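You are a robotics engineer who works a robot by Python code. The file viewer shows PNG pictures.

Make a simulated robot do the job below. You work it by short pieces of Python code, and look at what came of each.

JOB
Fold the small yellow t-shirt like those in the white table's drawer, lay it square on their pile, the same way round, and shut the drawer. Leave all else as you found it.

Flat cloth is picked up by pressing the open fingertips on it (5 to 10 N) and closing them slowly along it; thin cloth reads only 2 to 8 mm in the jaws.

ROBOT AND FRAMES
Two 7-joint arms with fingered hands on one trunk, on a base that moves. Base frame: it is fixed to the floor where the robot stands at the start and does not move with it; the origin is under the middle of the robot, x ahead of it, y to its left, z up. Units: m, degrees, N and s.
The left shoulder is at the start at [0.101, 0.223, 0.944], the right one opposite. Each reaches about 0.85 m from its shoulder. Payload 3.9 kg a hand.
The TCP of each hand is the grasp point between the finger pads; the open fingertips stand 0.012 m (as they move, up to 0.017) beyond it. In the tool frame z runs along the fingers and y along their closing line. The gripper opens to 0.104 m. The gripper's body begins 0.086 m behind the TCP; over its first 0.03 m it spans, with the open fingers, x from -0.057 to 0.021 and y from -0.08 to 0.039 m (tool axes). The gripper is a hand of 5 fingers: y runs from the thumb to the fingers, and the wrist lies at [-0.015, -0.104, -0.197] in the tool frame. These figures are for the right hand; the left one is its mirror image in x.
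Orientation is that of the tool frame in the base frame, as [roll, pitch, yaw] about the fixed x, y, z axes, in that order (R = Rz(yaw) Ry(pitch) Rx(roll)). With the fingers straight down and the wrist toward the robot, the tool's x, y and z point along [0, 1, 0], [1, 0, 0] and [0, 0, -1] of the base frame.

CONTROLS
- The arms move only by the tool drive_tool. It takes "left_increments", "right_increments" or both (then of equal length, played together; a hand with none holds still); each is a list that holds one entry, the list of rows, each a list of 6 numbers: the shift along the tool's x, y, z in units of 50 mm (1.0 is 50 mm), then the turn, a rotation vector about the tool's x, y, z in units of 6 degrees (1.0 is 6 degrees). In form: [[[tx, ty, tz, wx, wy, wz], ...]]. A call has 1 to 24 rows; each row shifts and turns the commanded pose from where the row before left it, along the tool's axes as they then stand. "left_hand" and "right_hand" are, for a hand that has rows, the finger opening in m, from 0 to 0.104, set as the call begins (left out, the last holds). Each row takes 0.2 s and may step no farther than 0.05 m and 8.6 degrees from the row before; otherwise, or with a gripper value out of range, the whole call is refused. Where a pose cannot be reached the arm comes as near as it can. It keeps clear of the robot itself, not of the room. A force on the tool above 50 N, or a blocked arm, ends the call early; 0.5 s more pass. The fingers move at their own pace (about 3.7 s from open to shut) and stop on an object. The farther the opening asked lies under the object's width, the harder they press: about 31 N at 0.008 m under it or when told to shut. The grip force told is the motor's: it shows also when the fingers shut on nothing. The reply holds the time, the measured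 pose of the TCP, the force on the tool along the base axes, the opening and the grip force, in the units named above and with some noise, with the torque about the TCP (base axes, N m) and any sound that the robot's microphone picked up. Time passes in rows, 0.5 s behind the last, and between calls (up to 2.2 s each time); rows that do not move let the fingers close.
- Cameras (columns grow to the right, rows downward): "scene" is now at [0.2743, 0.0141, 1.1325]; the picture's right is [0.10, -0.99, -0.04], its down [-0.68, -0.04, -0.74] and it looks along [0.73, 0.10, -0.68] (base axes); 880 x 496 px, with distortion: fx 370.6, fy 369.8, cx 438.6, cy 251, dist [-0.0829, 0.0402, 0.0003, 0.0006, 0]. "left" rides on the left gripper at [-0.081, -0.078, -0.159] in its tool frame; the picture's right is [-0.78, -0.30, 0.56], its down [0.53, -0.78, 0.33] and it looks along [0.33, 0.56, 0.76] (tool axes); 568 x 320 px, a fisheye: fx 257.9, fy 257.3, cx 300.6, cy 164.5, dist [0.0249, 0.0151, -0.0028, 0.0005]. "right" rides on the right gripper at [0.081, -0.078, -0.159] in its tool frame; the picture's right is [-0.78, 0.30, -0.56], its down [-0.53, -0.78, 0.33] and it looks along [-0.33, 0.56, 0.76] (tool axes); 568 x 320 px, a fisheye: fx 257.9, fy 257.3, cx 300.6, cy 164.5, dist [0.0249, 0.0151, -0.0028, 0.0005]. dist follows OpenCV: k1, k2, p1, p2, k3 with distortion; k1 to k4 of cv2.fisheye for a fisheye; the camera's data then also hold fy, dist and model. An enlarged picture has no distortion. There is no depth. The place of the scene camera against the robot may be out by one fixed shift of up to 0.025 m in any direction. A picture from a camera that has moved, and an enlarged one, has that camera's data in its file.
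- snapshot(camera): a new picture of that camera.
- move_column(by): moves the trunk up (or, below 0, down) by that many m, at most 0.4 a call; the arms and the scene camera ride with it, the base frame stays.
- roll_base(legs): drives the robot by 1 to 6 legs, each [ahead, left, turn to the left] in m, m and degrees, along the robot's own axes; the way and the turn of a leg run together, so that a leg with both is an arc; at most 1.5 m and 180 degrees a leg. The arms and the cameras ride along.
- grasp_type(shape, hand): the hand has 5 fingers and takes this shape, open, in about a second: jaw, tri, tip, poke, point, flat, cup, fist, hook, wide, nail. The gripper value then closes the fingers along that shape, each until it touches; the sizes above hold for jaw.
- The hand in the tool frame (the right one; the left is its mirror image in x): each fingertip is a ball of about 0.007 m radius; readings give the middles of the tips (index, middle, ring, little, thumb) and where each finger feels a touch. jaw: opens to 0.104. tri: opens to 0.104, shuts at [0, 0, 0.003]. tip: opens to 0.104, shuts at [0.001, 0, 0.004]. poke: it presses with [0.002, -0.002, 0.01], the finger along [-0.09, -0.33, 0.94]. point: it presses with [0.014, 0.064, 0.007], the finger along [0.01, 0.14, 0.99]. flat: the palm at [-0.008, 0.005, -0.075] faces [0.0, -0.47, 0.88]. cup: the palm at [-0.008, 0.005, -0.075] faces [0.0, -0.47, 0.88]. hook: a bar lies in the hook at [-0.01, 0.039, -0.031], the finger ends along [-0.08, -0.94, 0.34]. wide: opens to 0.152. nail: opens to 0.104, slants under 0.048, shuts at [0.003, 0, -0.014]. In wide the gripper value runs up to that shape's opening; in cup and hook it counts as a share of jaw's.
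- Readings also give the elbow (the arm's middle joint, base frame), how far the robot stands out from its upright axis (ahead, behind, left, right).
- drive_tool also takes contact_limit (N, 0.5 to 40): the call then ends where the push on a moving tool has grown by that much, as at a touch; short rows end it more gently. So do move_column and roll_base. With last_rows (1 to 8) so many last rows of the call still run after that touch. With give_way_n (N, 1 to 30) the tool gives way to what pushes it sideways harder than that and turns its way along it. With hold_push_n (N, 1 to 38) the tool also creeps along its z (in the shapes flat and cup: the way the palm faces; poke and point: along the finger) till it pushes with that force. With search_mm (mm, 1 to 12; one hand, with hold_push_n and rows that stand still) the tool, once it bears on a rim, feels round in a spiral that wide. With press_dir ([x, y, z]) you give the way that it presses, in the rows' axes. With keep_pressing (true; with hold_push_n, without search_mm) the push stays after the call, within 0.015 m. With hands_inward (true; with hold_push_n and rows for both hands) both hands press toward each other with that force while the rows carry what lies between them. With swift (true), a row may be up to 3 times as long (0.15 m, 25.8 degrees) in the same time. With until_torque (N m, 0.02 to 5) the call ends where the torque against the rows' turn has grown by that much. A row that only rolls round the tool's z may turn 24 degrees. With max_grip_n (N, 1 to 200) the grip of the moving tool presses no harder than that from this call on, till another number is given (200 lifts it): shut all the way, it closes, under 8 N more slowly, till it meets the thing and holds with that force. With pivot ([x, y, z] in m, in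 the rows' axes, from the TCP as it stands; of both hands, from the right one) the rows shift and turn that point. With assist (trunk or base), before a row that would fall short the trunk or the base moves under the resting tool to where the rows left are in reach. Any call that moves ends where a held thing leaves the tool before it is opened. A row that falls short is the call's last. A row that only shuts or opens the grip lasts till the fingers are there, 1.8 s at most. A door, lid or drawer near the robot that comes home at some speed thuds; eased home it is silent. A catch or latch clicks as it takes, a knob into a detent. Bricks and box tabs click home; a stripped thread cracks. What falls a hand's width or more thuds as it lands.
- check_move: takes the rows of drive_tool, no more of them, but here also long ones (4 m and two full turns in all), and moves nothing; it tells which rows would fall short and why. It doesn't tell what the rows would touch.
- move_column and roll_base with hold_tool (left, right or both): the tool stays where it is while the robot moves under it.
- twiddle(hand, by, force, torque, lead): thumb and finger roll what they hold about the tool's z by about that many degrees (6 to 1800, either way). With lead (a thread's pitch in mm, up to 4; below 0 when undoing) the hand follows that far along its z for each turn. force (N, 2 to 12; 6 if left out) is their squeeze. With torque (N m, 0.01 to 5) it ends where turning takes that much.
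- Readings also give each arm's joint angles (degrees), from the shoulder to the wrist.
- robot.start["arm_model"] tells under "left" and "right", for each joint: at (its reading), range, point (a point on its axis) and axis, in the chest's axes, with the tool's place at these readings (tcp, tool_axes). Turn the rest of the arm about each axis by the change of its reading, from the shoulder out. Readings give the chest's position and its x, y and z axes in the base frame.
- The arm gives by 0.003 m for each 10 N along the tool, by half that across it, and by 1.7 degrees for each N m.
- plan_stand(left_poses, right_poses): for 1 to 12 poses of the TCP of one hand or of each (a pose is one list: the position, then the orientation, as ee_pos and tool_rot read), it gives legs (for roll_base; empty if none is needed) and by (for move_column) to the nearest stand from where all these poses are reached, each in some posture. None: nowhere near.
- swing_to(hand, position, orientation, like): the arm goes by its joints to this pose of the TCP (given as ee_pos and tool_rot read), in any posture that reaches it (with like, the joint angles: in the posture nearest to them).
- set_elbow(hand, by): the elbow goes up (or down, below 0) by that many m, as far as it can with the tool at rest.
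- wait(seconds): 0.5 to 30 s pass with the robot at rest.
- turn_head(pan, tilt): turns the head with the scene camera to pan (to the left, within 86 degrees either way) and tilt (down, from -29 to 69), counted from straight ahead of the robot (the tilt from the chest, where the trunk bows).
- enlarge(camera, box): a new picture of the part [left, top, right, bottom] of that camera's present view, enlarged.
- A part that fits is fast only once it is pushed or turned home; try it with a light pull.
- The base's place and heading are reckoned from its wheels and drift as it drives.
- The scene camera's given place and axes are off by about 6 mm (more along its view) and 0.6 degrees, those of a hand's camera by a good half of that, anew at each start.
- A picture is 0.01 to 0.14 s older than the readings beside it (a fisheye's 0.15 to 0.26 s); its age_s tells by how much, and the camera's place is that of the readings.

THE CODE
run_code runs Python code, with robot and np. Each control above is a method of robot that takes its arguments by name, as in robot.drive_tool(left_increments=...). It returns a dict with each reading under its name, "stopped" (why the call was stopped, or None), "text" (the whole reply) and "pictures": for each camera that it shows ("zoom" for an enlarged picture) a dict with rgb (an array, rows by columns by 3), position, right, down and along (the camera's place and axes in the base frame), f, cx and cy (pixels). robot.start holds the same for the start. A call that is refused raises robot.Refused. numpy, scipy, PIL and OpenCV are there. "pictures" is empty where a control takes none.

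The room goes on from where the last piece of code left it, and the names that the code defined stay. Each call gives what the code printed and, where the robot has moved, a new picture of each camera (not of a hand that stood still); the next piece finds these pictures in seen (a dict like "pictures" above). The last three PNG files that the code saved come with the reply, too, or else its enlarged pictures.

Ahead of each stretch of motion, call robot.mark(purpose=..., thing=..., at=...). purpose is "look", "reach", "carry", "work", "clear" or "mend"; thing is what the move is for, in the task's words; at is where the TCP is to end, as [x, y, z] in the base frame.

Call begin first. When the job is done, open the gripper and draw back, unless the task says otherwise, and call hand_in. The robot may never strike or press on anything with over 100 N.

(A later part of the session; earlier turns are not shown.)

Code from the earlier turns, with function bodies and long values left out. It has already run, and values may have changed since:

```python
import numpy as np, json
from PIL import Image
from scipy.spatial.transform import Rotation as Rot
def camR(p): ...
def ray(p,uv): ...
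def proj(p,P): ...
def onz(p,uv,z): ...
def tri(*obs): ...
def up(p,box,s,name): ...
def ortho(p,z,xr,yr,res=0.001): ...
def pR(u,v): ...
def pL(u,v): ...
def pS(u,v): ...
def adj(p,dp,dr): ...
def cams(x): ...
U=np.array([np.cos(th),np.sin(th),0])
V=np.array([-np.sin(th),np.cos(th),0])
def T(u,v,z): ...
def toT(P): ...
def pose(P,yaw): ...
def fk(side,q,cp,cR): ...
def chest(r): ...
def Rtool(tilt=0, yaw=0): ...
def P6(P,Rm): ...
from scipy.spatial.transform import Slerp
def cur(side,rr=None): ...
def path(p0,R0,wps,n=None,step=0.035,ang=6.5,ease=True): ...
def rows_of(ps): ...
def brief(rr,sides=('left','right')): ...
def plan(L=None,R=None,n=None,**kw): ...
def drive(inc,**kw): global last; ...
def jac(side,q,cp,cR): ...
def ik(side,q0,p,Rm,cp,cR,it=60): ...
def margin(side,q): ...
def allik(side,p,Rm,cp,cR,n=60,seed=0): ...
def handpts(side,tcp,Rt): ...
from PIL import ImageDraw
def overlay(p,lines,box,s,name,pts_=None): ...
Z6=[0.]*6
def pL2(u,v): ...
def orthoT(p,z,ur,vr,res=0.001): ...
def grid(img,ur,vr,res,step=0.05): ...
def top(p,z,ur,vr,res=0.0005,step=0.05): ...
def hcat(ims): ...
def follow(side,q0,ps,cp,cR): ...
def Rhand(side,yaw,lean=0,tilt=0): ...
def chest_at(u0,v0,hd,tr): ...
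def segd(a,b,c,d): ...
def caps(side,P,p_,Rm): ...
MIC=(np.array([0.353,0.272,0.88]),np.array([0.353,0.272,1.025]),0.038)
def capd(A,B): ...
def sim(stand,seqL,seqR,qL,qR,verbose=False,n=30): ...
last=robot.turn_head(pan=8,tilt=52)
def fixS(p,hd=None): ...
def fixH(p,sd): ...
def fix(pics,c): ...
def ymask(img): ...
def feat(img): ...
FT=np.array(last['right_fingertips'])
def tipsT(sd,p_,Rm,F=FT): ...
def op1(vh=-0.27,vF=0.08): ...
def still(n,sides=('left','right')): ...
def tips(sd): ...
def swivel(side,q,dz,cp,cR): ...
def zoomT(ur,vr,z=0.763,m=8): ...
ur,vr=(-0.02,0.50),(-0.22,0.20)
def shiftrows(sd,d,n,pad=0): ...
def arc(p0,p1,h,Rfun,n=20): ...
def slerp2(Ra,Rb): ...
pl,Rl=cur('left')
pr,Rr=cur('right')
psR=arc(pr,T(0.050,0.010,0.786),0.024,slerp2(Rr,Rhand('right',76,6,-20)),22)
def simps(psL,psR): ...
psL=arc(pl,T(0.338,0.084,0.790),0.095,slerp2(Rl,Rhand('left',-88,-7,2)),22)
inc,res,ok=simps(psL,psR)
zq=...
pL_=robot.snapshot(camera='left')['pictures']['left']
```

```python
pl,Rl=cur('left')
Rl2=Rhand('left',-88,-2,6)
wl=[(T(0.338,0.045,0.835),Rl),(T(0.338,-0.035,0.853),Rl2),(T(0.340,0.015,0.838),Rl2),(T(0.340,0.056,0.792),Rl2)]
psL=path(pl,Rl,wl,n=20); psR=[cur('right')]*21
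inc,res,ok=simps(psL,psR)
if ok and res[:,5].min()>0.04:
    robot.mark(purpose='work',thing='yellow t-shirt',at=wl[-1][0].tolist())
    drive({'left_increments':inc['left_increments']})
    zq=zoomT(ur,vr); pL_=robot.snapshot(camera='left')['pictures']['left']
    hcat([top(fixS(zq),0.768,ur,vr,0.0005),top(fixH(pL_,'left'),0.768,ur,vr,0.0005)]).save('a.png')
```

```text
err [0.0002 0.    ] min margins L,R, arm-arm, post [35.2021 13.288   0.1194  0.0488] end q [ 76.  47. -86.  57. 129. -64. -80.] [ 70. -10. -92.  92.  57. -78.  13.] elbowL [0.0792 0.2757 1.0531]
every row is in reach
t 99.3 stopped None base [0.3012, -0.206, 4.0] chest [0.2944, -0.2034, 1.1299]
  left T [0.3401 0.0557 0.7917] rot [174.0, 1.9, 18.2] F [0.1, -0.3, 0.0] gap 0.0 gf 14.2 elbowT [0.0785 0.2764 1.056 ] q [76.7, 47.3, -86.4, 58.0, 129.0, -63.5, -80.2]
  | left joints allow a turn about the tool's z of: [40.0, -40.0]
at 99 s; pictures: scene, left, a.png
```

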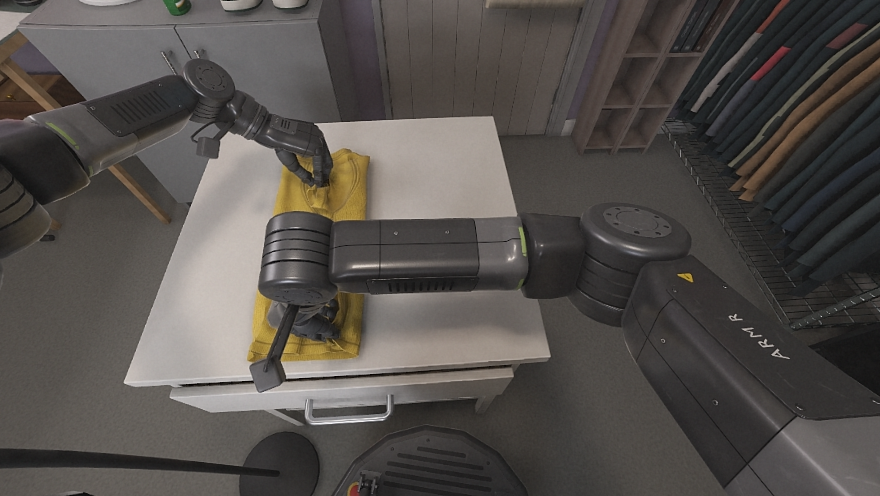

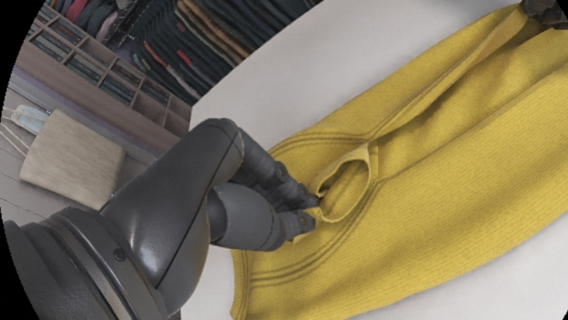

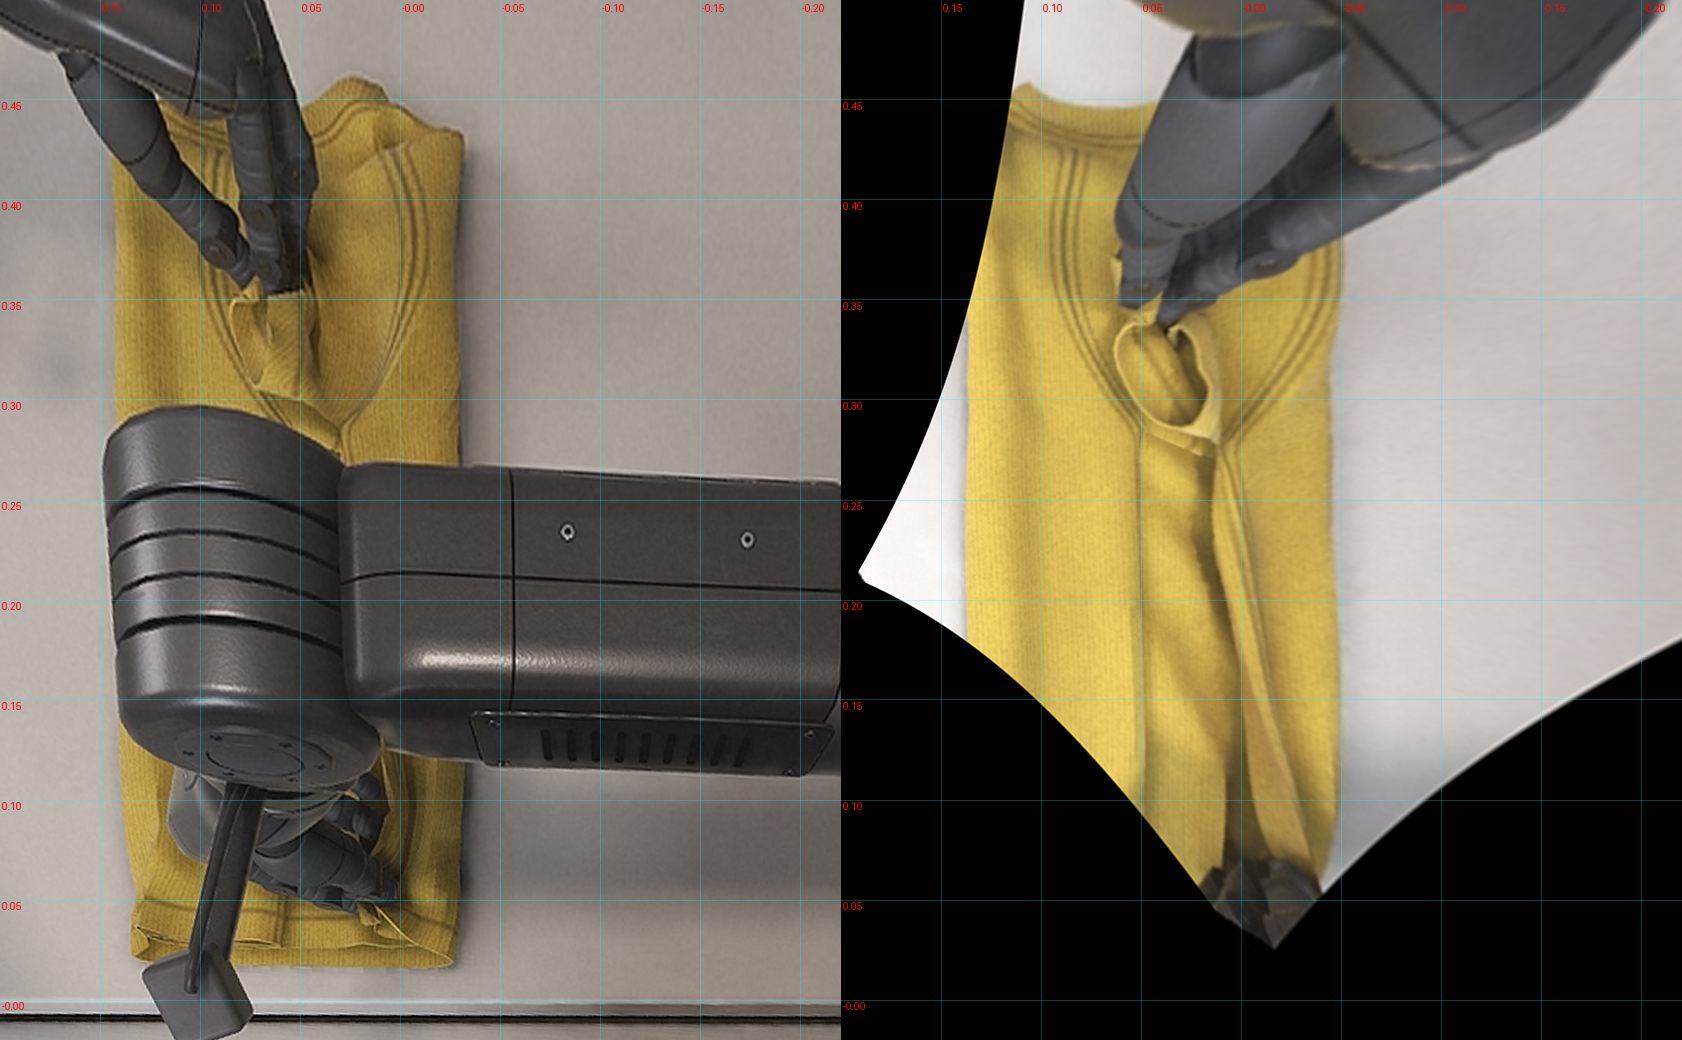

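```python
pl,Rl=cur('left'); pr,Rr=cur('right')
RLa=Rhand('left',-88,-5,2)
psL=path(pl,Rl,[(T(0.340,0.078,0.792),RLa)],n=6,ease=False)
psL+=path(*psL[-1],[(T(0.340,0.095,0.805),Rhand('left',-88,-7,-2)),(T(0.345,0.10,0.87),Rhand('left',-80,-5,-4))],n=8)[1:]
psR=path(pr,Rr,[(T(0.050,0.028,0.787),Rhand('right',76,6,-14))],n=6,ease=False)
psR+=path(*psR[-1],[(T(0.052,0.040,0.80),Rhand('right',76,6,-8)),(T(0.07,0.03,0.86),Rhand('right',76,6,2))],n=8)[1:]
inc,res,ok=simps(psL,psR)
if ok and res[:,5].min()>0.04:
    robot.mark(purpose='clear',thing='yellow t-shirt',at=T(0.345,0.10,0.87).tolist())
    drive(inc,left_hand=0.03,right_hand=0.03)
    zq=zoomT(ur,vr); pL_=robot.snapshot(camera='left')['pictures']['left']
    hcat([top(fixS(zq),0.768,ur,vr,0.0005),top(fixH(pL_,'left'),0.768,ur,vr,0.0005)]).save('a.png')
```

```text
err [0.0002 0.0002] min margins L,R, arm-arm, post [34.8131 13.2933  0.1272  0.0492] end q [ 89.  51. -92.  61. 121. -71. -63.] [ 70.  -1. -83. 104.  54. -65.  12.] elbowL [0.0767 0.2933 1.1057]
every row is in reach
t 102.6 stopped None base [0.3012, -0.206, 4.0] chest [0.2941, -0.2038, 1.1307]
  left T [0.3452 0.1003 0.8704] rot [-175.8, 5.1, 26.1] F [0.2, 0.3, 0.2] gap 0.0301 gf 0.0 elbowT [0.0757 0.2918 1.1081] q [89.3, 51.0, -91.3, 61.8, 121.1, -71.2, -62.6]
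  right T [0.0697 0.03   0.8607] rot [178.1, 6.2, -177.8] F [0.7, 0.1, -0.3] gap 0.0311 gf 0.0 elbowT [ 0.0167 -0.3773  1.012 ] q [73.4, -0.3, -85.4, 104.8, 55.1, -63.0, 14.5]
  | left joints allow a turn about the tool's z of: [40.0, -210.0]
  | right joints allow a turn about the tool's z of: [80.0, -90.0]
at 103 s; pictures: scene, right, left, a.png
```

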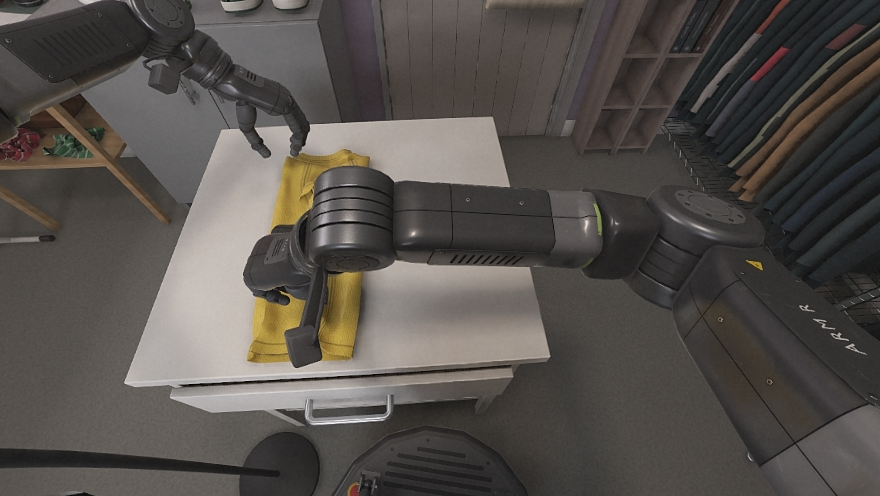

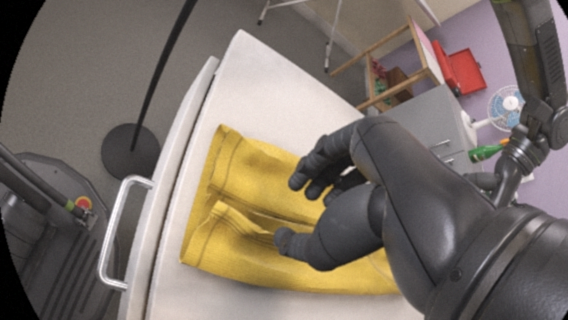

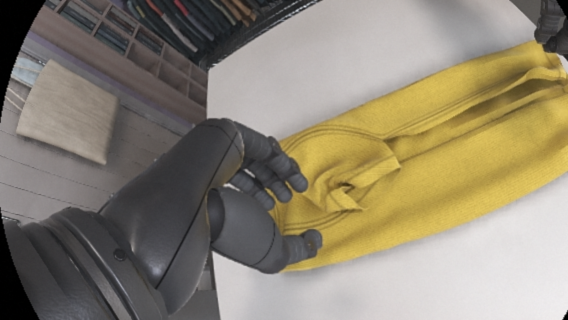

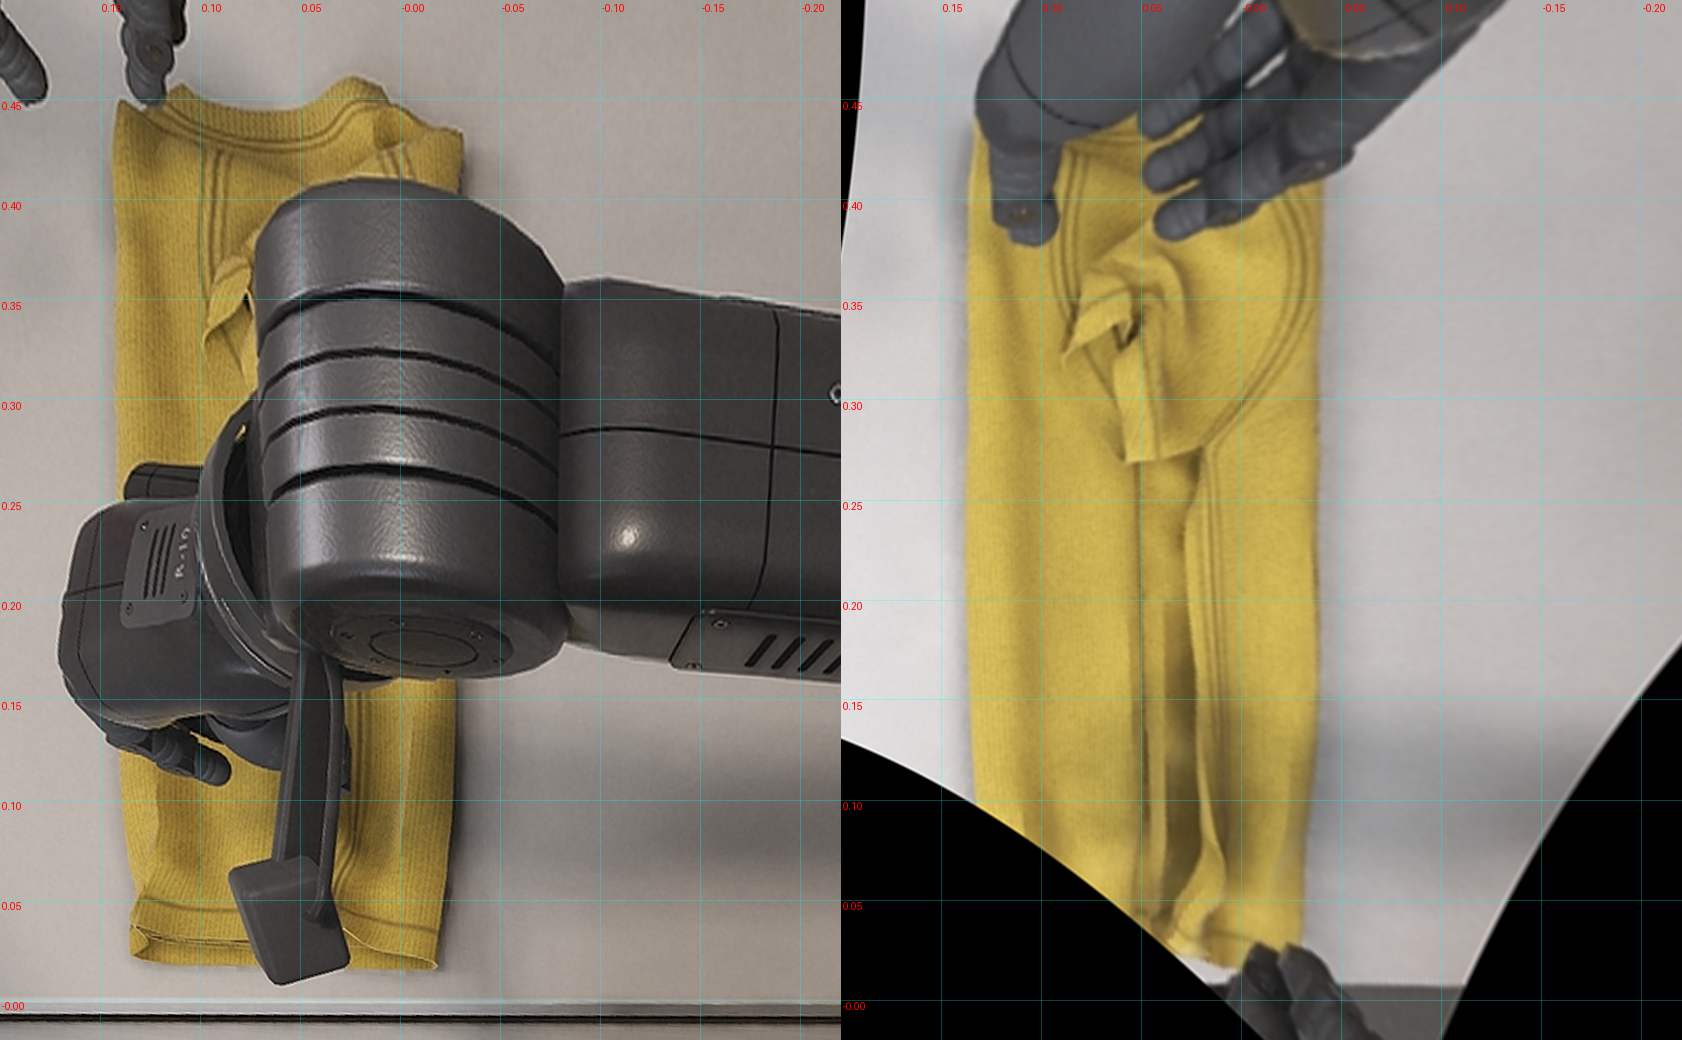

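```python
zc=robot.enlarge(camera='left',box=[280,110,430,250])['pictures']['zoom']
Image.fromarray(zc['rgb']).save('a.png')
Image.fromarray(robot.enlarge(camera='right',box=[170,110,310,290])['pictures']['zoom']['rgb']).save('b.png')
zs=robot.enlarge(camera='scene',box=[270,145,380,215])['pictures']['zoom']
Image.fromarray(zs['rgb']).save('c.png')
```

```text
at 103 s; pictures: a.png, b.png, c.png
```

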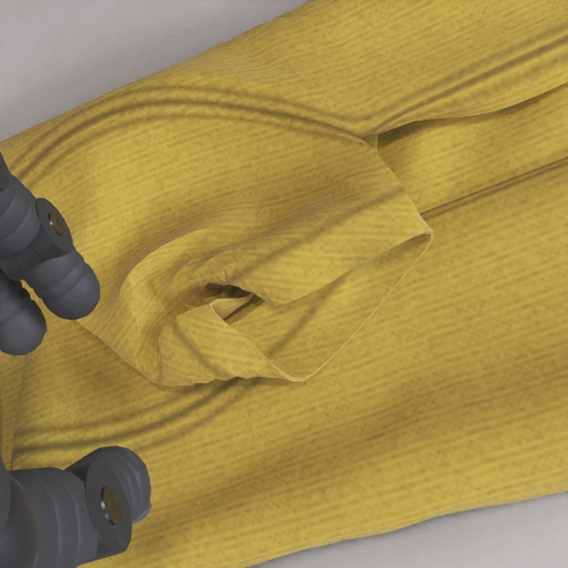

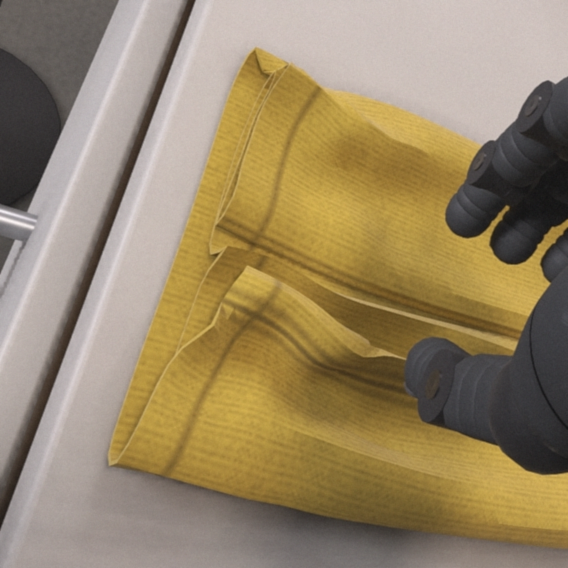

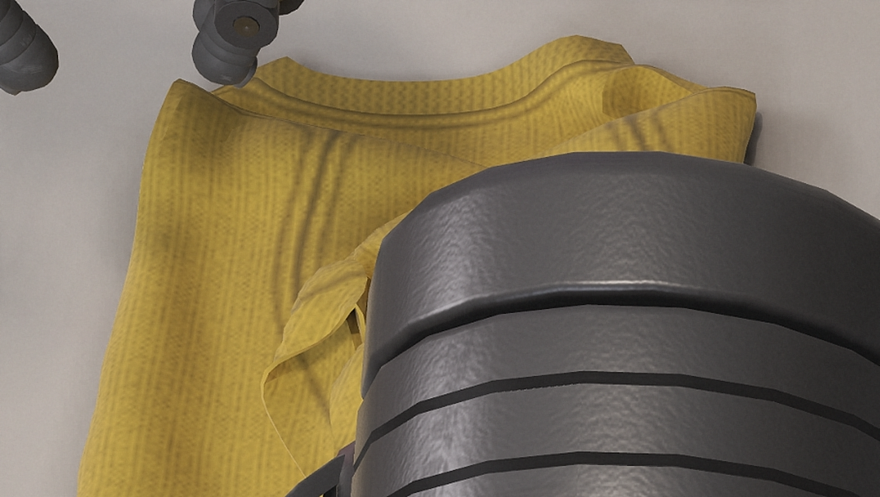

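```python
RR=Rhand('right',80,4,0.5); gR=T(0.095,0.056,0.778)
inc=plan(R=[(gR+[0,0,0.035],RR),(gR+[0,0,0.012],RR)],n=9)
print(robot.check_move(**inc)['text'].split('\n')[0])
robot.mark(purpose='reach',thing='yellow t-shirt',at=gR.tolist())
drive(inc,right_hand=0.085)
drive(still(7,['right']),hold_push_n=4)
print(tips('right'))
```

```text
every row is in reach
t 104.7 stopped None base [0.3012, -0.206, 4.0] chest [0.2942, -0.2034, 1.1308]
  right T [0.095  0.0555 0.7896] rot [179.6, 4.0, -173.5] F [0.1, 0.0, 0.5] gap 0.0853 gf 0.0 elbowT [ 0.0079 -0.3466  0.985 ] q [68.2, -5.3, -89.3, 88.2, 59.7, -54.6, 0.1]
  | right joints allow a turn about the tool's z of: [70.0, -60.0]
t 106.7 stopped None base [0.3012, -0.206, 4.0] chest [0.2942, -0.2034, 1.1308]
  right T [0.0956 0.0564 0.779 ] rot [179.5, 4.0, -173.5] F [0.8, -0.1, 0.4] gap 0.0853 gf 0.1 elbowT [ 0.0062 -0.3451  0.98  ] q [67.2, -5.4, -89.9, 87.1, 59.1, -53.6, -0.6]
  | left_mean force: [0.03, 0.12, -0.11]
  | right_mean force: [0.45, 0.16, 0.22]
  | right joints allow a turn about the tool's z of: [70.0, -60.0]
[[0.0978 0.1059 0.7755]
 [0.1157 0.1024 0.7766]
 [0.1316 0.1008 0.7811]
 [0.1457 0.1    0.7983]
 [0.087  0.0063 0.7765]]
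at 107 s; pictures: scene, right
```

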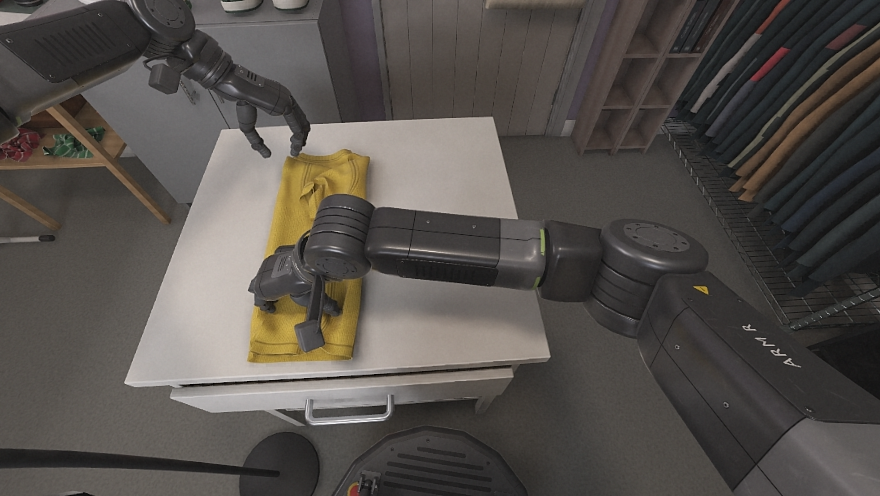

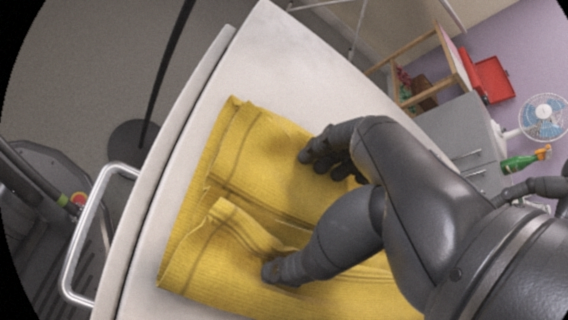

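```python
robot.mark(purpose='work',thing='yellow t-shirt',at=T(0.047,0.056,0.775).tolist())
drive({'right_increments':[[Z6]*5+shiftrows('right',-0.047*U,10)]},hold_push_n=4)
print(tips('right'))
ur,vr=(-0.08,0.48),(-0.12,0.22)
zq=zoomT(ur,vr); pL_=robot.snapshot(camera='left')['pictures']['left']
hcat([top(fixS(zq),0.766,ur,vr,0.0005),top(fixH(pL_,'left'),0.766,ur,vr,0.0005)]).save('a.png')
```

```text
t 110.2 stopped None base [0.3012, -0.206, 4.0] chest [0.2939, -0.2036, 1.1308]
  right T [0.0498 0.0566 0.7747] rot [179.5, 4.1, -173.5] F [2.3, 0.7, 6.2] gap 0.0869 gf 2.7 elbowT [-0.0027 -0.3508  0.966 ] q [64.5, -4.1, -91.8, 95.6, 51.4, -56.5, 7.8]
  | right joints allow a turn about the tool's z of: [70.0, -70.0]
[[0.052  0.106  0.7712]
 [0.0699 0.1026 0.7723]
 [0.0859 0.1009 0.7768]
 [0.0999 0.1002 0.7941]
 [0.0426 0.0067 0.7706]]
at 111 s; pictures: scene, right, a.png
```

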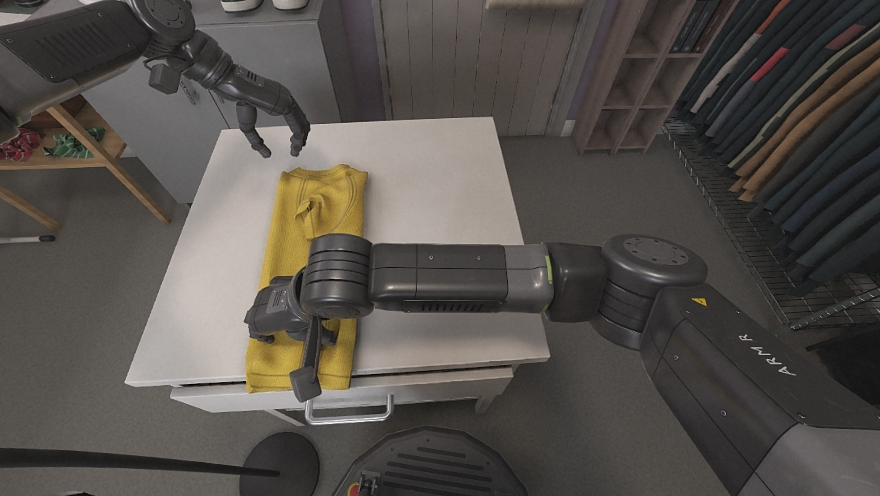

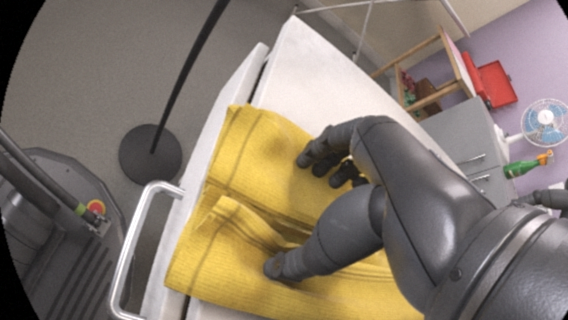

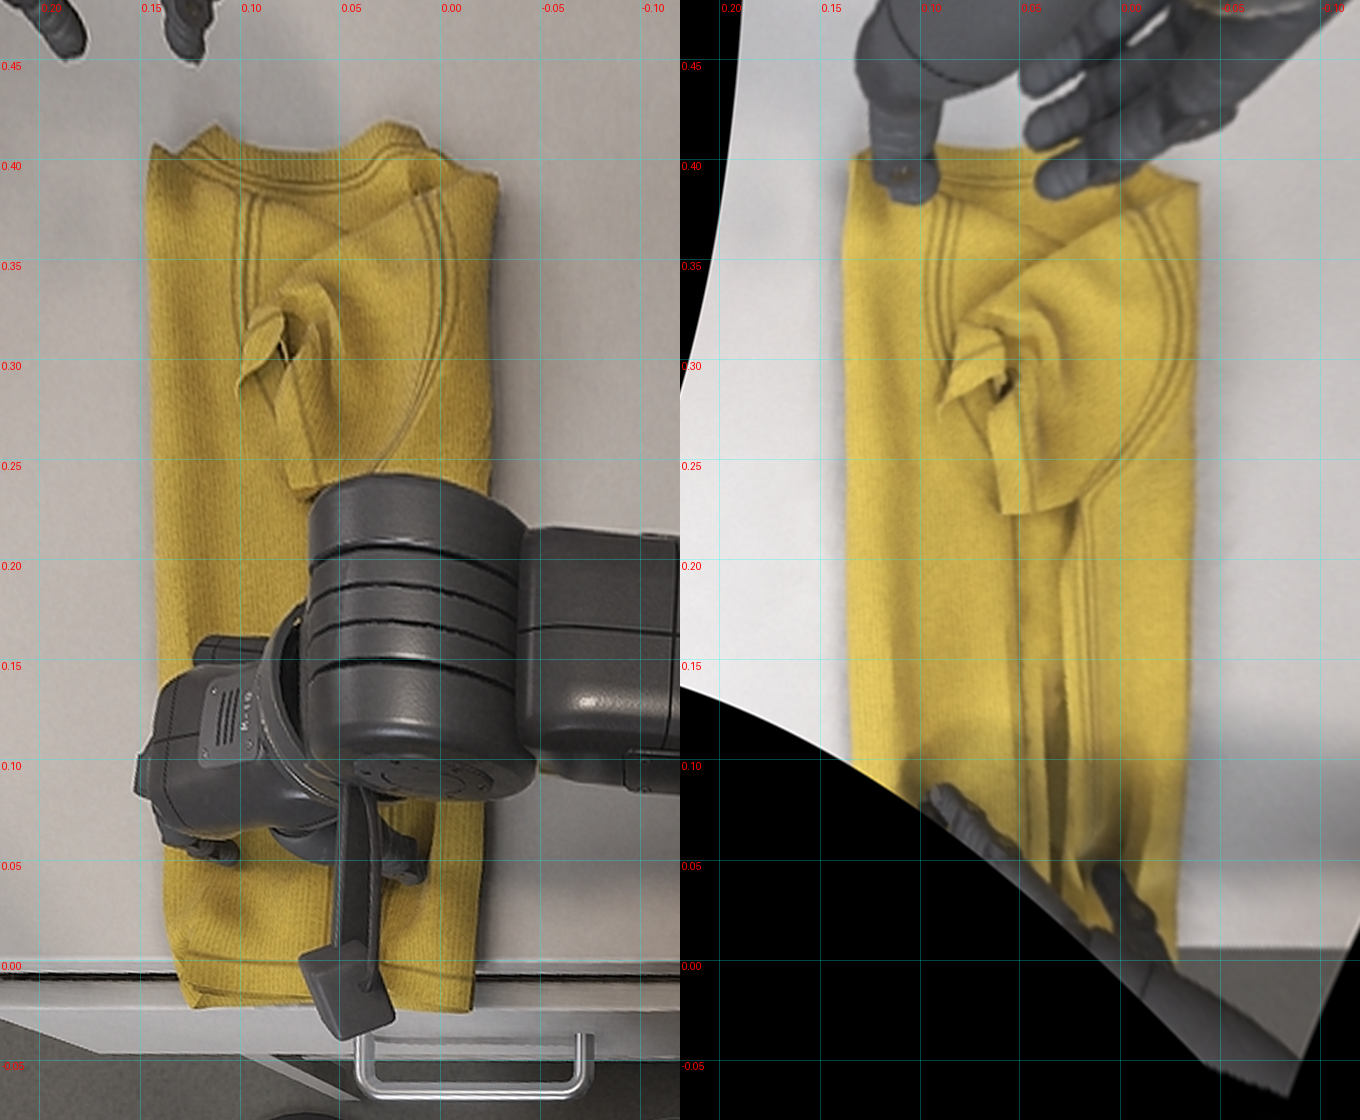

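```python
def Rpair(side,tilt,yaw=10,lean=14):
    s=1 if side=='left' else -1
    return Rot.from_rotvec(-V*np.radians(tilt)).as_matrix()@Rhand(side,-s*yaw,-lean,0)
F45=FT.copy(); F45[:4,1]-=0.0025; F45[4,1]+=0.0025
gL=T(0.399,0.118,0.776); gR=T(0.389,0.002,0.776)
print(tipsT('left',gL,Rpair('left',5),F45)); print(tipsT('right',gR,Rpair('right',5),F45))
def stage(name,st,q,L,R):
    cp,cR=st; o={}
    for sd,w in (('left',L),('right',R)):
        a,b,_=fk(sd,q[sd],cp,cR); o[sd]=follow(sd,q[sd],path(a,b,w,n=10),cp,cR)
    res=np.array([[l[1],r_[1],margin('left',l[0]),margin('right',r_[0]),capd(caps('left',*l[2:]),caps('right',*r_[2:])),capd(caps('left',*l[2:]),[MIC])] for l,r_ in zip(o['left'],o['right'])])
    print(name,'err',res[:,:2].max(0).round(3),'mins',res[:,2:].min(0).round(3),o['left'][-1][0].round(),o['right'][-1][0].round(),'elL',toT(o['left'][-1][2][3]).round(2))
    return {sd:o[sd][-1][0] for sd in o}
def basemove(name,s0,s1,q,hold):
    q=dict(q); tg={sd:fk(sd,q[sd],*chest_at(*s0))[:2] for sd in q}; m=[]
    for t in np.linspace(0,1,9):
        cp,cR=chest_at(*(np.array(s0)*(1-t)+np.array(s1)*t))
        if hold:
            for sd in q: q[sd],e,P=ik(sd,q[sd],*tg[sd],cp,cR)
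        a,b,P=fk('left',q['left'],cp,cR); m.append(capd(caps('left',P,a,b),[MIC]))
    print(name,'post',np.round(m,3)); return q
s0=(-0.2695,-0.1087,-12.2,0.16); s1=(-0.2695,-0.1087,0,0.16); s2=(-0.47,-0.1087,0,0.16)
for dz in (0,0.05):
    q={sd:np.array(last[sd+'_joint angles']) for sd in ('left','right')}
    q=stage('lift',chest(last),q,[(T(0.39,0.10,0.86),Rpair('left',5,35))],[(T(0.06,0.05,0.83),Rhand('right',75,4)),(T(0.22,-0.03,0.86),Rpair('right',5,25))])
    q=basemove('turn',s0,s1,q,True)
    if dz: q['left']=swivel('left',q['left'],dz,*chest_at(*s1))
    q=stage('grasp',chest_at(*s1),q,[(gL,Rpair('left',5))],[(gR+[0,0,0.05],Rpair('right',5)),(gR,Rpair('right',5))])
    q=stage('up',chest_at(*s1),q,[(T(0.30,0.118,0.905),Rpair('left',10))],[(T(0.30,0.002,0.905),Rpair('right',10))])
    q=basemove('back',s1,s2,q,False)
    q=stage('down',chest_at(*s2),q,[(T(-0.007,0.118,0.785),Rpair('left',55))],[(T(0.003,0.002,0.785),Rpair('right',55))])
```

```text
[[0.4265 0.1062 0.7759]
 [0.4307 0.1223 0.7716]
 [0.4338 0.1393 0.7717]
 [0.4368 0.1548 0.7808]
 [0.3697 0.123  0.7712]]
[[ 0.4165  0.0138  0.7759]
 [ 0.4207 -0.0023  0.7716]
 [ 0.4238 -0.0193  0.7717]
 [ 0.4268 -0.0348  0.7808]
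 [ 0.3597 -0.003   0.7712]]
lift err [0. 0.] mins [42.676 18.757  0.133  0.032] [ 88.  58. -97.  72. 113. -40. -18.] [ 66.   3. -71.  90.  41. -66.  46.] elL [0.05 0.33 1.11]
turn post [0.033 0.032 0.031 0.03  0.03  0.029 0.029 0.029 0.03 ]
grasp err [0. 0.] mins [35.597 16.255  0.015  0.019] [  87.   36. -111.   61.   99.  -21.   17.] [ 68.  -7. -67.  42.  35. -45.  46.] elL [0.03 0.29 1.08]
up err [0. 0.] mins [26.098 16.255  0.014  0.023] [ 109.   57. -119.  102.   63.  -29.   57.] [ 69.   6. -66.  86.  27. -73.  63.] elL [-0.05  0.38  1.17]
back post [0.034 0.036 0.036 0.028 0.022 0.018 0.017 0.018 0.021]
down err [0. 0.] mins [26.259 28.72   0.014  0.006] [ 42.  64. -92. 111. -76. -54. 135.] [ 43.  11. -92.  92. -55. -70.  99.] elL [-0.34  0.4   1.  ]
lift err [0. 0.] mins [42.676 18.757  0.133  0.032] [ 88.  58. -97.  72. 113. -40. -18.] [ 66.   3. -71.  90.  41. -66.  46.] elL [0.05 0.33 1.11]
turn post [0.033 0.032 0.031 0.03  0.03  0.029 0.029 0.029 0.03 ]
grasp err [0. 0.] mins [ 7.246 16.255  0.015  0.06 ] [  99.   29. -140.   61.  148.   -9.  -11.] [ 68.  -7. -67.  42.  35. -45.  46.] elL [0.05 0.26 1.13]
up err [0.231 0.   ] mins [ 0.    16.255  0.014  0.068] [ 141.   36. -147.  110.  164.   10.  -24.] [ 69.   6. -66.  86.  27. -73.  63.] elL [-0.04  0.3   1.31]
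back post [0.14  0.147 0.155 0.164 0.162 0.158 0.155 0.154 0.155]
down err [0.005 0.   ] mins [ 0.    28.72   0.004  0.043] [  83.   52. -146.  110.  117.   79.  -35.] [ 43.  11. -92.  92. -55. -70.  99.] elL [-0.24  0.37  1.07]
at 111 s; pictures: none, as the robot has not moved
```

```python
import io,contextlib,itertools
def trial(s1,s2,Lo,Ro,dz,verbose=False):
    RLf=lambda t:Rpair('left',t,*Lo); RRf=lambda t:Rpair('right',t,*Ro)
    f=io.StringIO()
    with contextlib.redirect_stdout(f):
        q={sd:np.array(last[sd+'_joint angles']) for sd in ('left','right')}
        q=stage('lift',chest(last),q,[(T(0.40,0.05,0.86),Rpair('left',5,45,0))],[(T(0.06,0.05,0.83),Rhand('right',75,4)),(T(0.22,-0.03,0.86),Rpair('right',5,25))])
        q=basemove('turn',s0,s1,q,True)
        if dz: q['left']=swivel('left',q['left'],dz,*chest_at(*s1))
        q=stage('grasp',chest_at(*s1),q,[(gL,RLf(5))],[(gR+[0,0,0.05],RRf(5)),(gR,RRf(5))])
        q=stage('up',chest_at(*s1),q,[(T(0.31,0.118,0.90),RLf(5))],[(T(0.31,0.002,0.90),RRf(5))])
        q=basemove('back',s1,s2,q,False)
        q=stage('down',chest_at(*s2),q,[(T(-0.007,0.118,0.785),RLf(55))],[(T(0.003,0.002,0.785),RRf(55))])
    print(s1,Lo,Ro,dz); print(f.getvalue())
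for v0,hd,Lo,Ro,dz in [(-0.17,6,(5,5),(18,20),0),(-0.17,6,(10,14),(10,14),0),(-0.19,8,(5,8),(18,18),0.02)]:
    trial((-0.2695,v0,hd,0.16),(-0.50,v0,hd,0.16),Lo,Ro,dz)
```

```text
(-0.2695, -0.17, 6, 0.16) (5, 5) (18, 20) 0
lift err [0. 0.] mins [42.9   18.757  0.071  0.05 ] [  93.   52. -102.   77.   96.  -37.  -11.] [ 66.   3. -71.  90.  41. -66.  46.] elL [0.07 0.3  1.12]
turn post [0.059 0.059 0.06  0.061 0.063 0.066 0.07  0.076 0.084]
grasp err [0. 0.] mins [34.857 16.32   0.011  0.056] [  87.   29. -112.   55.   86.  -24.   25.] [ 68.  -7. -63.  35.  46. -39.  34.] elL [0.01 0.23 1.08]
up err [0. 0.] mins [30.964 16.32   0.011  0.042] [ 107.   48. -116.   92.   71.  -37.   48.] [ 70.   5. -63.  76.  38. -66.  56.] elL [-0.06  0.31  1.17]
back post [0.049 0.047 0.05  0.049 0.05  0.052 0.056 0.061 0.068]
down err [0. 0.] mins [30.993 28.343  0.01   0.06 ] [ 46.  59. -90. 103. -70. -53. 134.] [ 41.  10. -81.  87. -53. -55.  92.] elL [-0.4   0.34  0.99]

(-0.2695, -0.17, 6, 0.16) (10, 14) (10, 14) 0
lift err [0. 0.] mins [42.9   18.757  0.071  0.05 ] [  93.   52. -102.   77.   96.  -37.  -11.] [ 66.   3. -71.  90.  41. -66.  46.] elL [0.07 0.3  1.12]
turn post [0.059 0.059 0.06  0.061 0.063 0.066 0.07  0.076 0.084]
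grasp err [0. 0.] mins [43.705 14.096  0.012  0.042] [ 80.  30. -96.  46. 110. -30. -10.] [ 69.  -9. -66.  37.  31. -46.  52.] elL [0.01 0.23 1.05]
up err [0. 0.] mins [37.998 14.096  0.014  0.013] [ 101.   51. -109.   86.   92.  -33.   24.] [ 71.   2. -65.  76.  30. -74.  64.] elL [-0.07  0.32  1.15]
back post [0.025 0.024 0.027 0.025 0.025 0.026 0.029 0.033 0.039]
down err [0. 0.] mins [35.066 24.674  0.014  0.031] [ -1.  25.  -3.  99. -65.  16.  90.] [ 49.   5. -94.  82. -49. -73. 102.] elL [-0.52  0.19  0.83]

(-0.2695, -0.19, 8, 0.16) (5, 8) (18, 18) 0.02
lift err [0. 0.] mins [42.9   18.757  0.071  0.05 ] [  93.   52. -102.   77.   96.  -37.  -11.] [ 66.   3. -71.  90.  41. -66.  46.] elL [0.07 0.3  1.12]
turn post [0.059 0.059 0.061 0.063 0.066 0.071 0.078 0.087 0.1  ]
grasp err [0. 0.] mins [22.894 15.03   0.014  0.082] [  91.   25. -124.   48.  121.  -19.    1.] [ 69.  -8. -64.  33.  43. -40.  37.] elL [0.01 0.2  1.1 ]
up err [0.001 0.   ] mins [ 0.    15.03   0.013  0.083] [ 123.   36. -147.   87.   98.  -15.   39.] [ 71.   4. -63.  74.  36. -67.  57.] elL [-0.05  0.25  1.25]
back post [0.135 0.13  0.12  0.111 0.103 0.097 0.092 0.088 0.086]
down err [0. 0.] mins [ 0.    26.987  0.013  0.061] [ 43.  59. -83.  99. -78. -45. 142.] [ 45.   7. -86.  84. -50. -62.  94.] elL [-0.42  0.32  0.98]
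at 111 s; pictures: none, as the robot has not moved
```

```python
Lo,Ro=(8,6),(22,17)
RLf=lambda t:Rpair('left',t,*Lo); RRf=lambda t:Rpair('right',t,*Ro)
for sep in (0.122,0.11,0.10):
    inc=plan(L=[(T(0.30,0.05,0.9),RLf(4))],R=[(T(0.06,0.0,0.86),Rhand('right',60,0)),(T(0.2,-0.12,0.9),RRf(7)),(T(0.29,0.05-sep,0.9),RRf(7))],n=20)
    print(sep,robot.check_move(**inc)['text'].split('\n')[0][:200])
trial((-0.2695,-0.18,8,0.16),(-0.50,-0.18,8,0.16),Lo,Ro,0)
gL=T(0.399,0.121,0.776); gR=T(0.388,-0.001,0.776)
print(tipsT('left',gL,RLf(2),F45)); print(tipsT('right',gR,RRf(6),F45))
```

```text
0.122 every row is in reach
0.11 every row is in reach
0.1 every row is in reach
(-0.2695, -0.18, 8, 0.16) (8, 6) (22, 17) 0
lift err [0. 0.] mins [42.9   18.757  0.071  0.05 ] [  93.   52. -102.   77.   96.  -37.  -11.] [ 66.   3. -71.  90.  41. -66.  46.] elL [0.07 0.3  1.12]
turn post [0.059 0.059 0.06  0.062 0.065 0.069 0.075 0.083 0.094]
grasp err [0. 0.] mins [41.045 16.742  0.015  0.057] [  84.   27. -106.   49.   98.  -26.    7.] [ 69.  -6. -64.  34.  47. -40.  30.] elL [0.   0.22 1.07]
up err [0. 0.] mins [31.841 16.742  0.015  0.039] [ 106.   46. -115.   88.   79.  -34.   37.] [ 71.   6. -64.  75.  40. -66.  52.] elL [-0.07  0.3   1.17]
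back post [0.048 0.047 0.051 0.05  0.051 0.053 0.056 0.061 0.067]
down err [0. 0.] mins [30.759 28.875  0.015  0.058] [ 34.  58. -72. 100. -79. -40. 134.] [ 45.   9. -85.  87. -49. -60.  88.] elL [-0.44  0.32  0.96]

[[0.4269 0.1105 0.7735]
 [0.4304 0.1273 0.7714]
 [0.4328 0.1442 0.7737]
 [0.4354 0.1585 0.7847]
 [0.3694 0.1252 0.7727]]
[[ 0.4123  0.0164  0.7764]
 [ 0.4199  0.0016  0.7717]
 [ 0.4265 -0.0143  0.7713]
 [ 0.4327 -0.0291  0.7799]
 [ 0.3604 -0.0119  0.7709]]
at 111 s; pictures: scene
```

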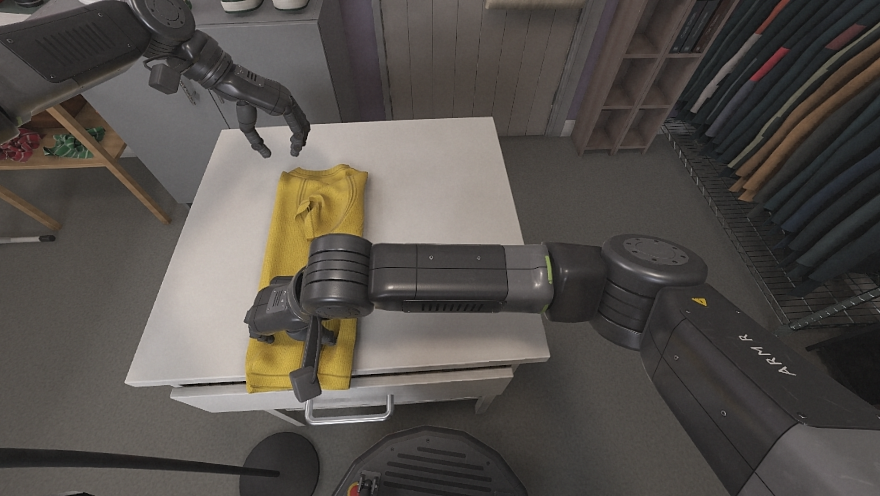

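```python
pl,Rl=cur('left'); pr,Rr=cur('right')
psL=path(pl,Rl,[(T(0.40,0.06,0.86),Rpair('left',3,42,0))],n=14)
psR=path(pr,Rr,[(pr+[0,0,0.03],Rr),(T(0.10,0.01,0.85),Rhand('right',62,0)),(T(0.24,-0.07,0.86),Rpair('right',6,28,10))],n=14)
inc,res,ok=simps(psL,psR)
if ok and res[:,5].min()>0.04:
    robot.mark(purpose='reach',thing='yellow t-shirt',at=gR.tolist())
    drive(inc,left_hand=0.045)
    last=robot.roll_base(legs=[[0.004,-0.071,20.0]],hold_tool='both'); brief(last)
    print(toT([*last['robot x, y, heading'][:2],0]))
    last=robot.turn_head(pan=12,tilt=52)
```

```text
err [0. 0.] min margins L,R, arm-arm, post [42.6991 18.6526  0.1009  0.0502] end q [  93.   52. -102.   76.   96.  -38.   -8.] [ 68.   8. -73.  89.  44. -63.  39.] elbowL [0.0723 0.2995 1.1191]
every row is in reach
t 114.2 stopped None base [0.3013, -0.206, 4.0] chest [0.2949, -0.2041, 1.1301]
  left T [0.4006 0.0606 0.8606] rot [177.6, -2.1, 64.6] F [-0.1, -0.1, -0.1] gap 0.0437 gf 0.1 elbowT [0.07   0.3008 1.12  ] q [93.7, 52.8, -102.0, 77.5, 94.5, -38.1, -7.0]
  right T [ 0.2396 -0.0711  0.8575] rot [175.0, -7.5, 134.9] F [0.5, 0.5, 0.4] gap 0.0844 gf 0.0 elbowT [ 0.0015 -0.426   1.001 ] q [70.9, 8.6, -76.0, 89.8, 45.7, -61.6, 41.9]
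  | left joints allow a turn about the tool's z of: [60.0, -150.0]
  | right joints allow a turn about the tool's z of: [100.0, -100.0]
t 117.7 stopped None base [0.3197, -0.2751, 24.4] chest [0.3158, -0.274, 1.13]
  left T [0.3977 0.0662 0.8608] rot [177.9, -2.2, 65.0] F [-0.1, 0.1, -0.1] gap 0.0437 gf 0.0 elbowT [0.0202 0.1975 1.092 ] q [87.8, 22.8, -90.4, 44.7, 108.2, -48.8, -36.7]
  right T [ 0.2382 -0.0666  0.8567] rot [175.0, -7.4, 135.5] F [0.3, 0.6, 0.1] gap 0.0844 gf 0.2 elbowT [ 0.088  -0.4543  0.994 ] q [68.1, 21.1, -72.9, 100.6, 36.5, -70.1, 57.8]
[-0.2711 -0.1803  0.    ]
at 119 s; pictures: scene, right, left
```

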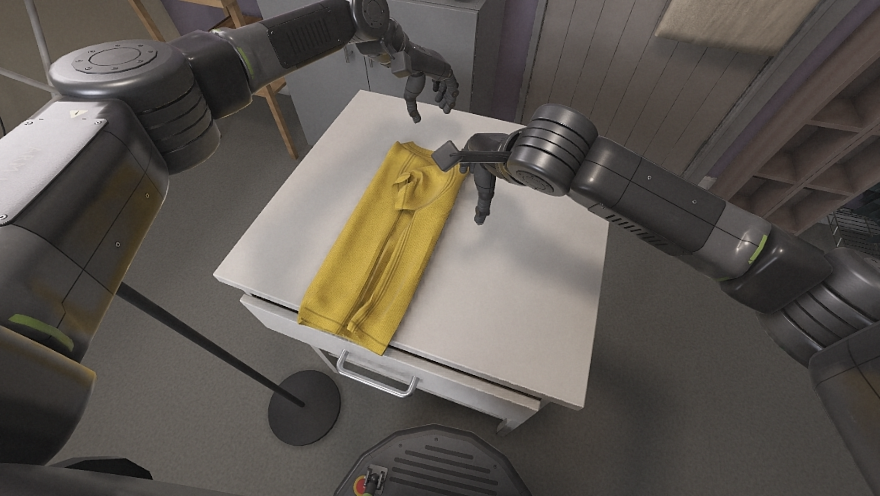

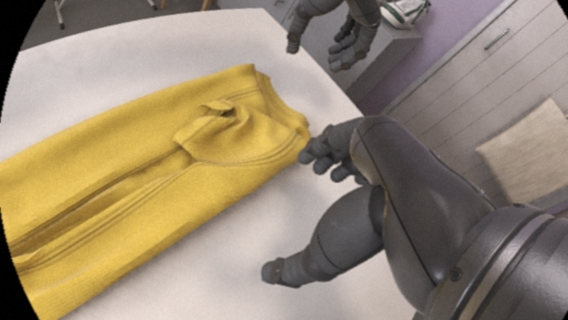

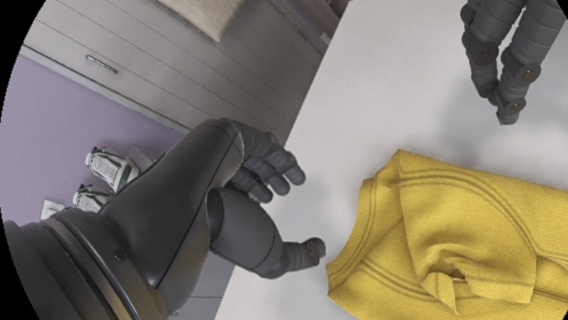

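```python
S5=dict(seen)
ur,vr=(-0.08,0.6),(-0.34,0.34)
def topT(p,z,res=0.001):
    im=top(p,z,ur,vr,res); d=ImageDraw.Draw(im)
    d.rectangle([(vr[1]-0.309)/res,(ur[1]-0.56)/res,(vr[1]+0.309)/res,ur[1]/res],outline=(255,0,0)); return im
topT(fix(S5,'scene'),0.76,0.0006).save('a.png')
ur,vr=(0.2,0.46),(-0.08,0.2)
zq=zoomT(ur,vr)
hcat([top(fixS(zq),0.766,ur,vr,0.0005),top(fix(S5,'left'),0.766,ur,vr,0.0005),top(fix(S5,'right'),0.766,ur,vr,0.0005)]).save('b.png')
```

```text
at 119 s; pictures: a.png, b.png
```

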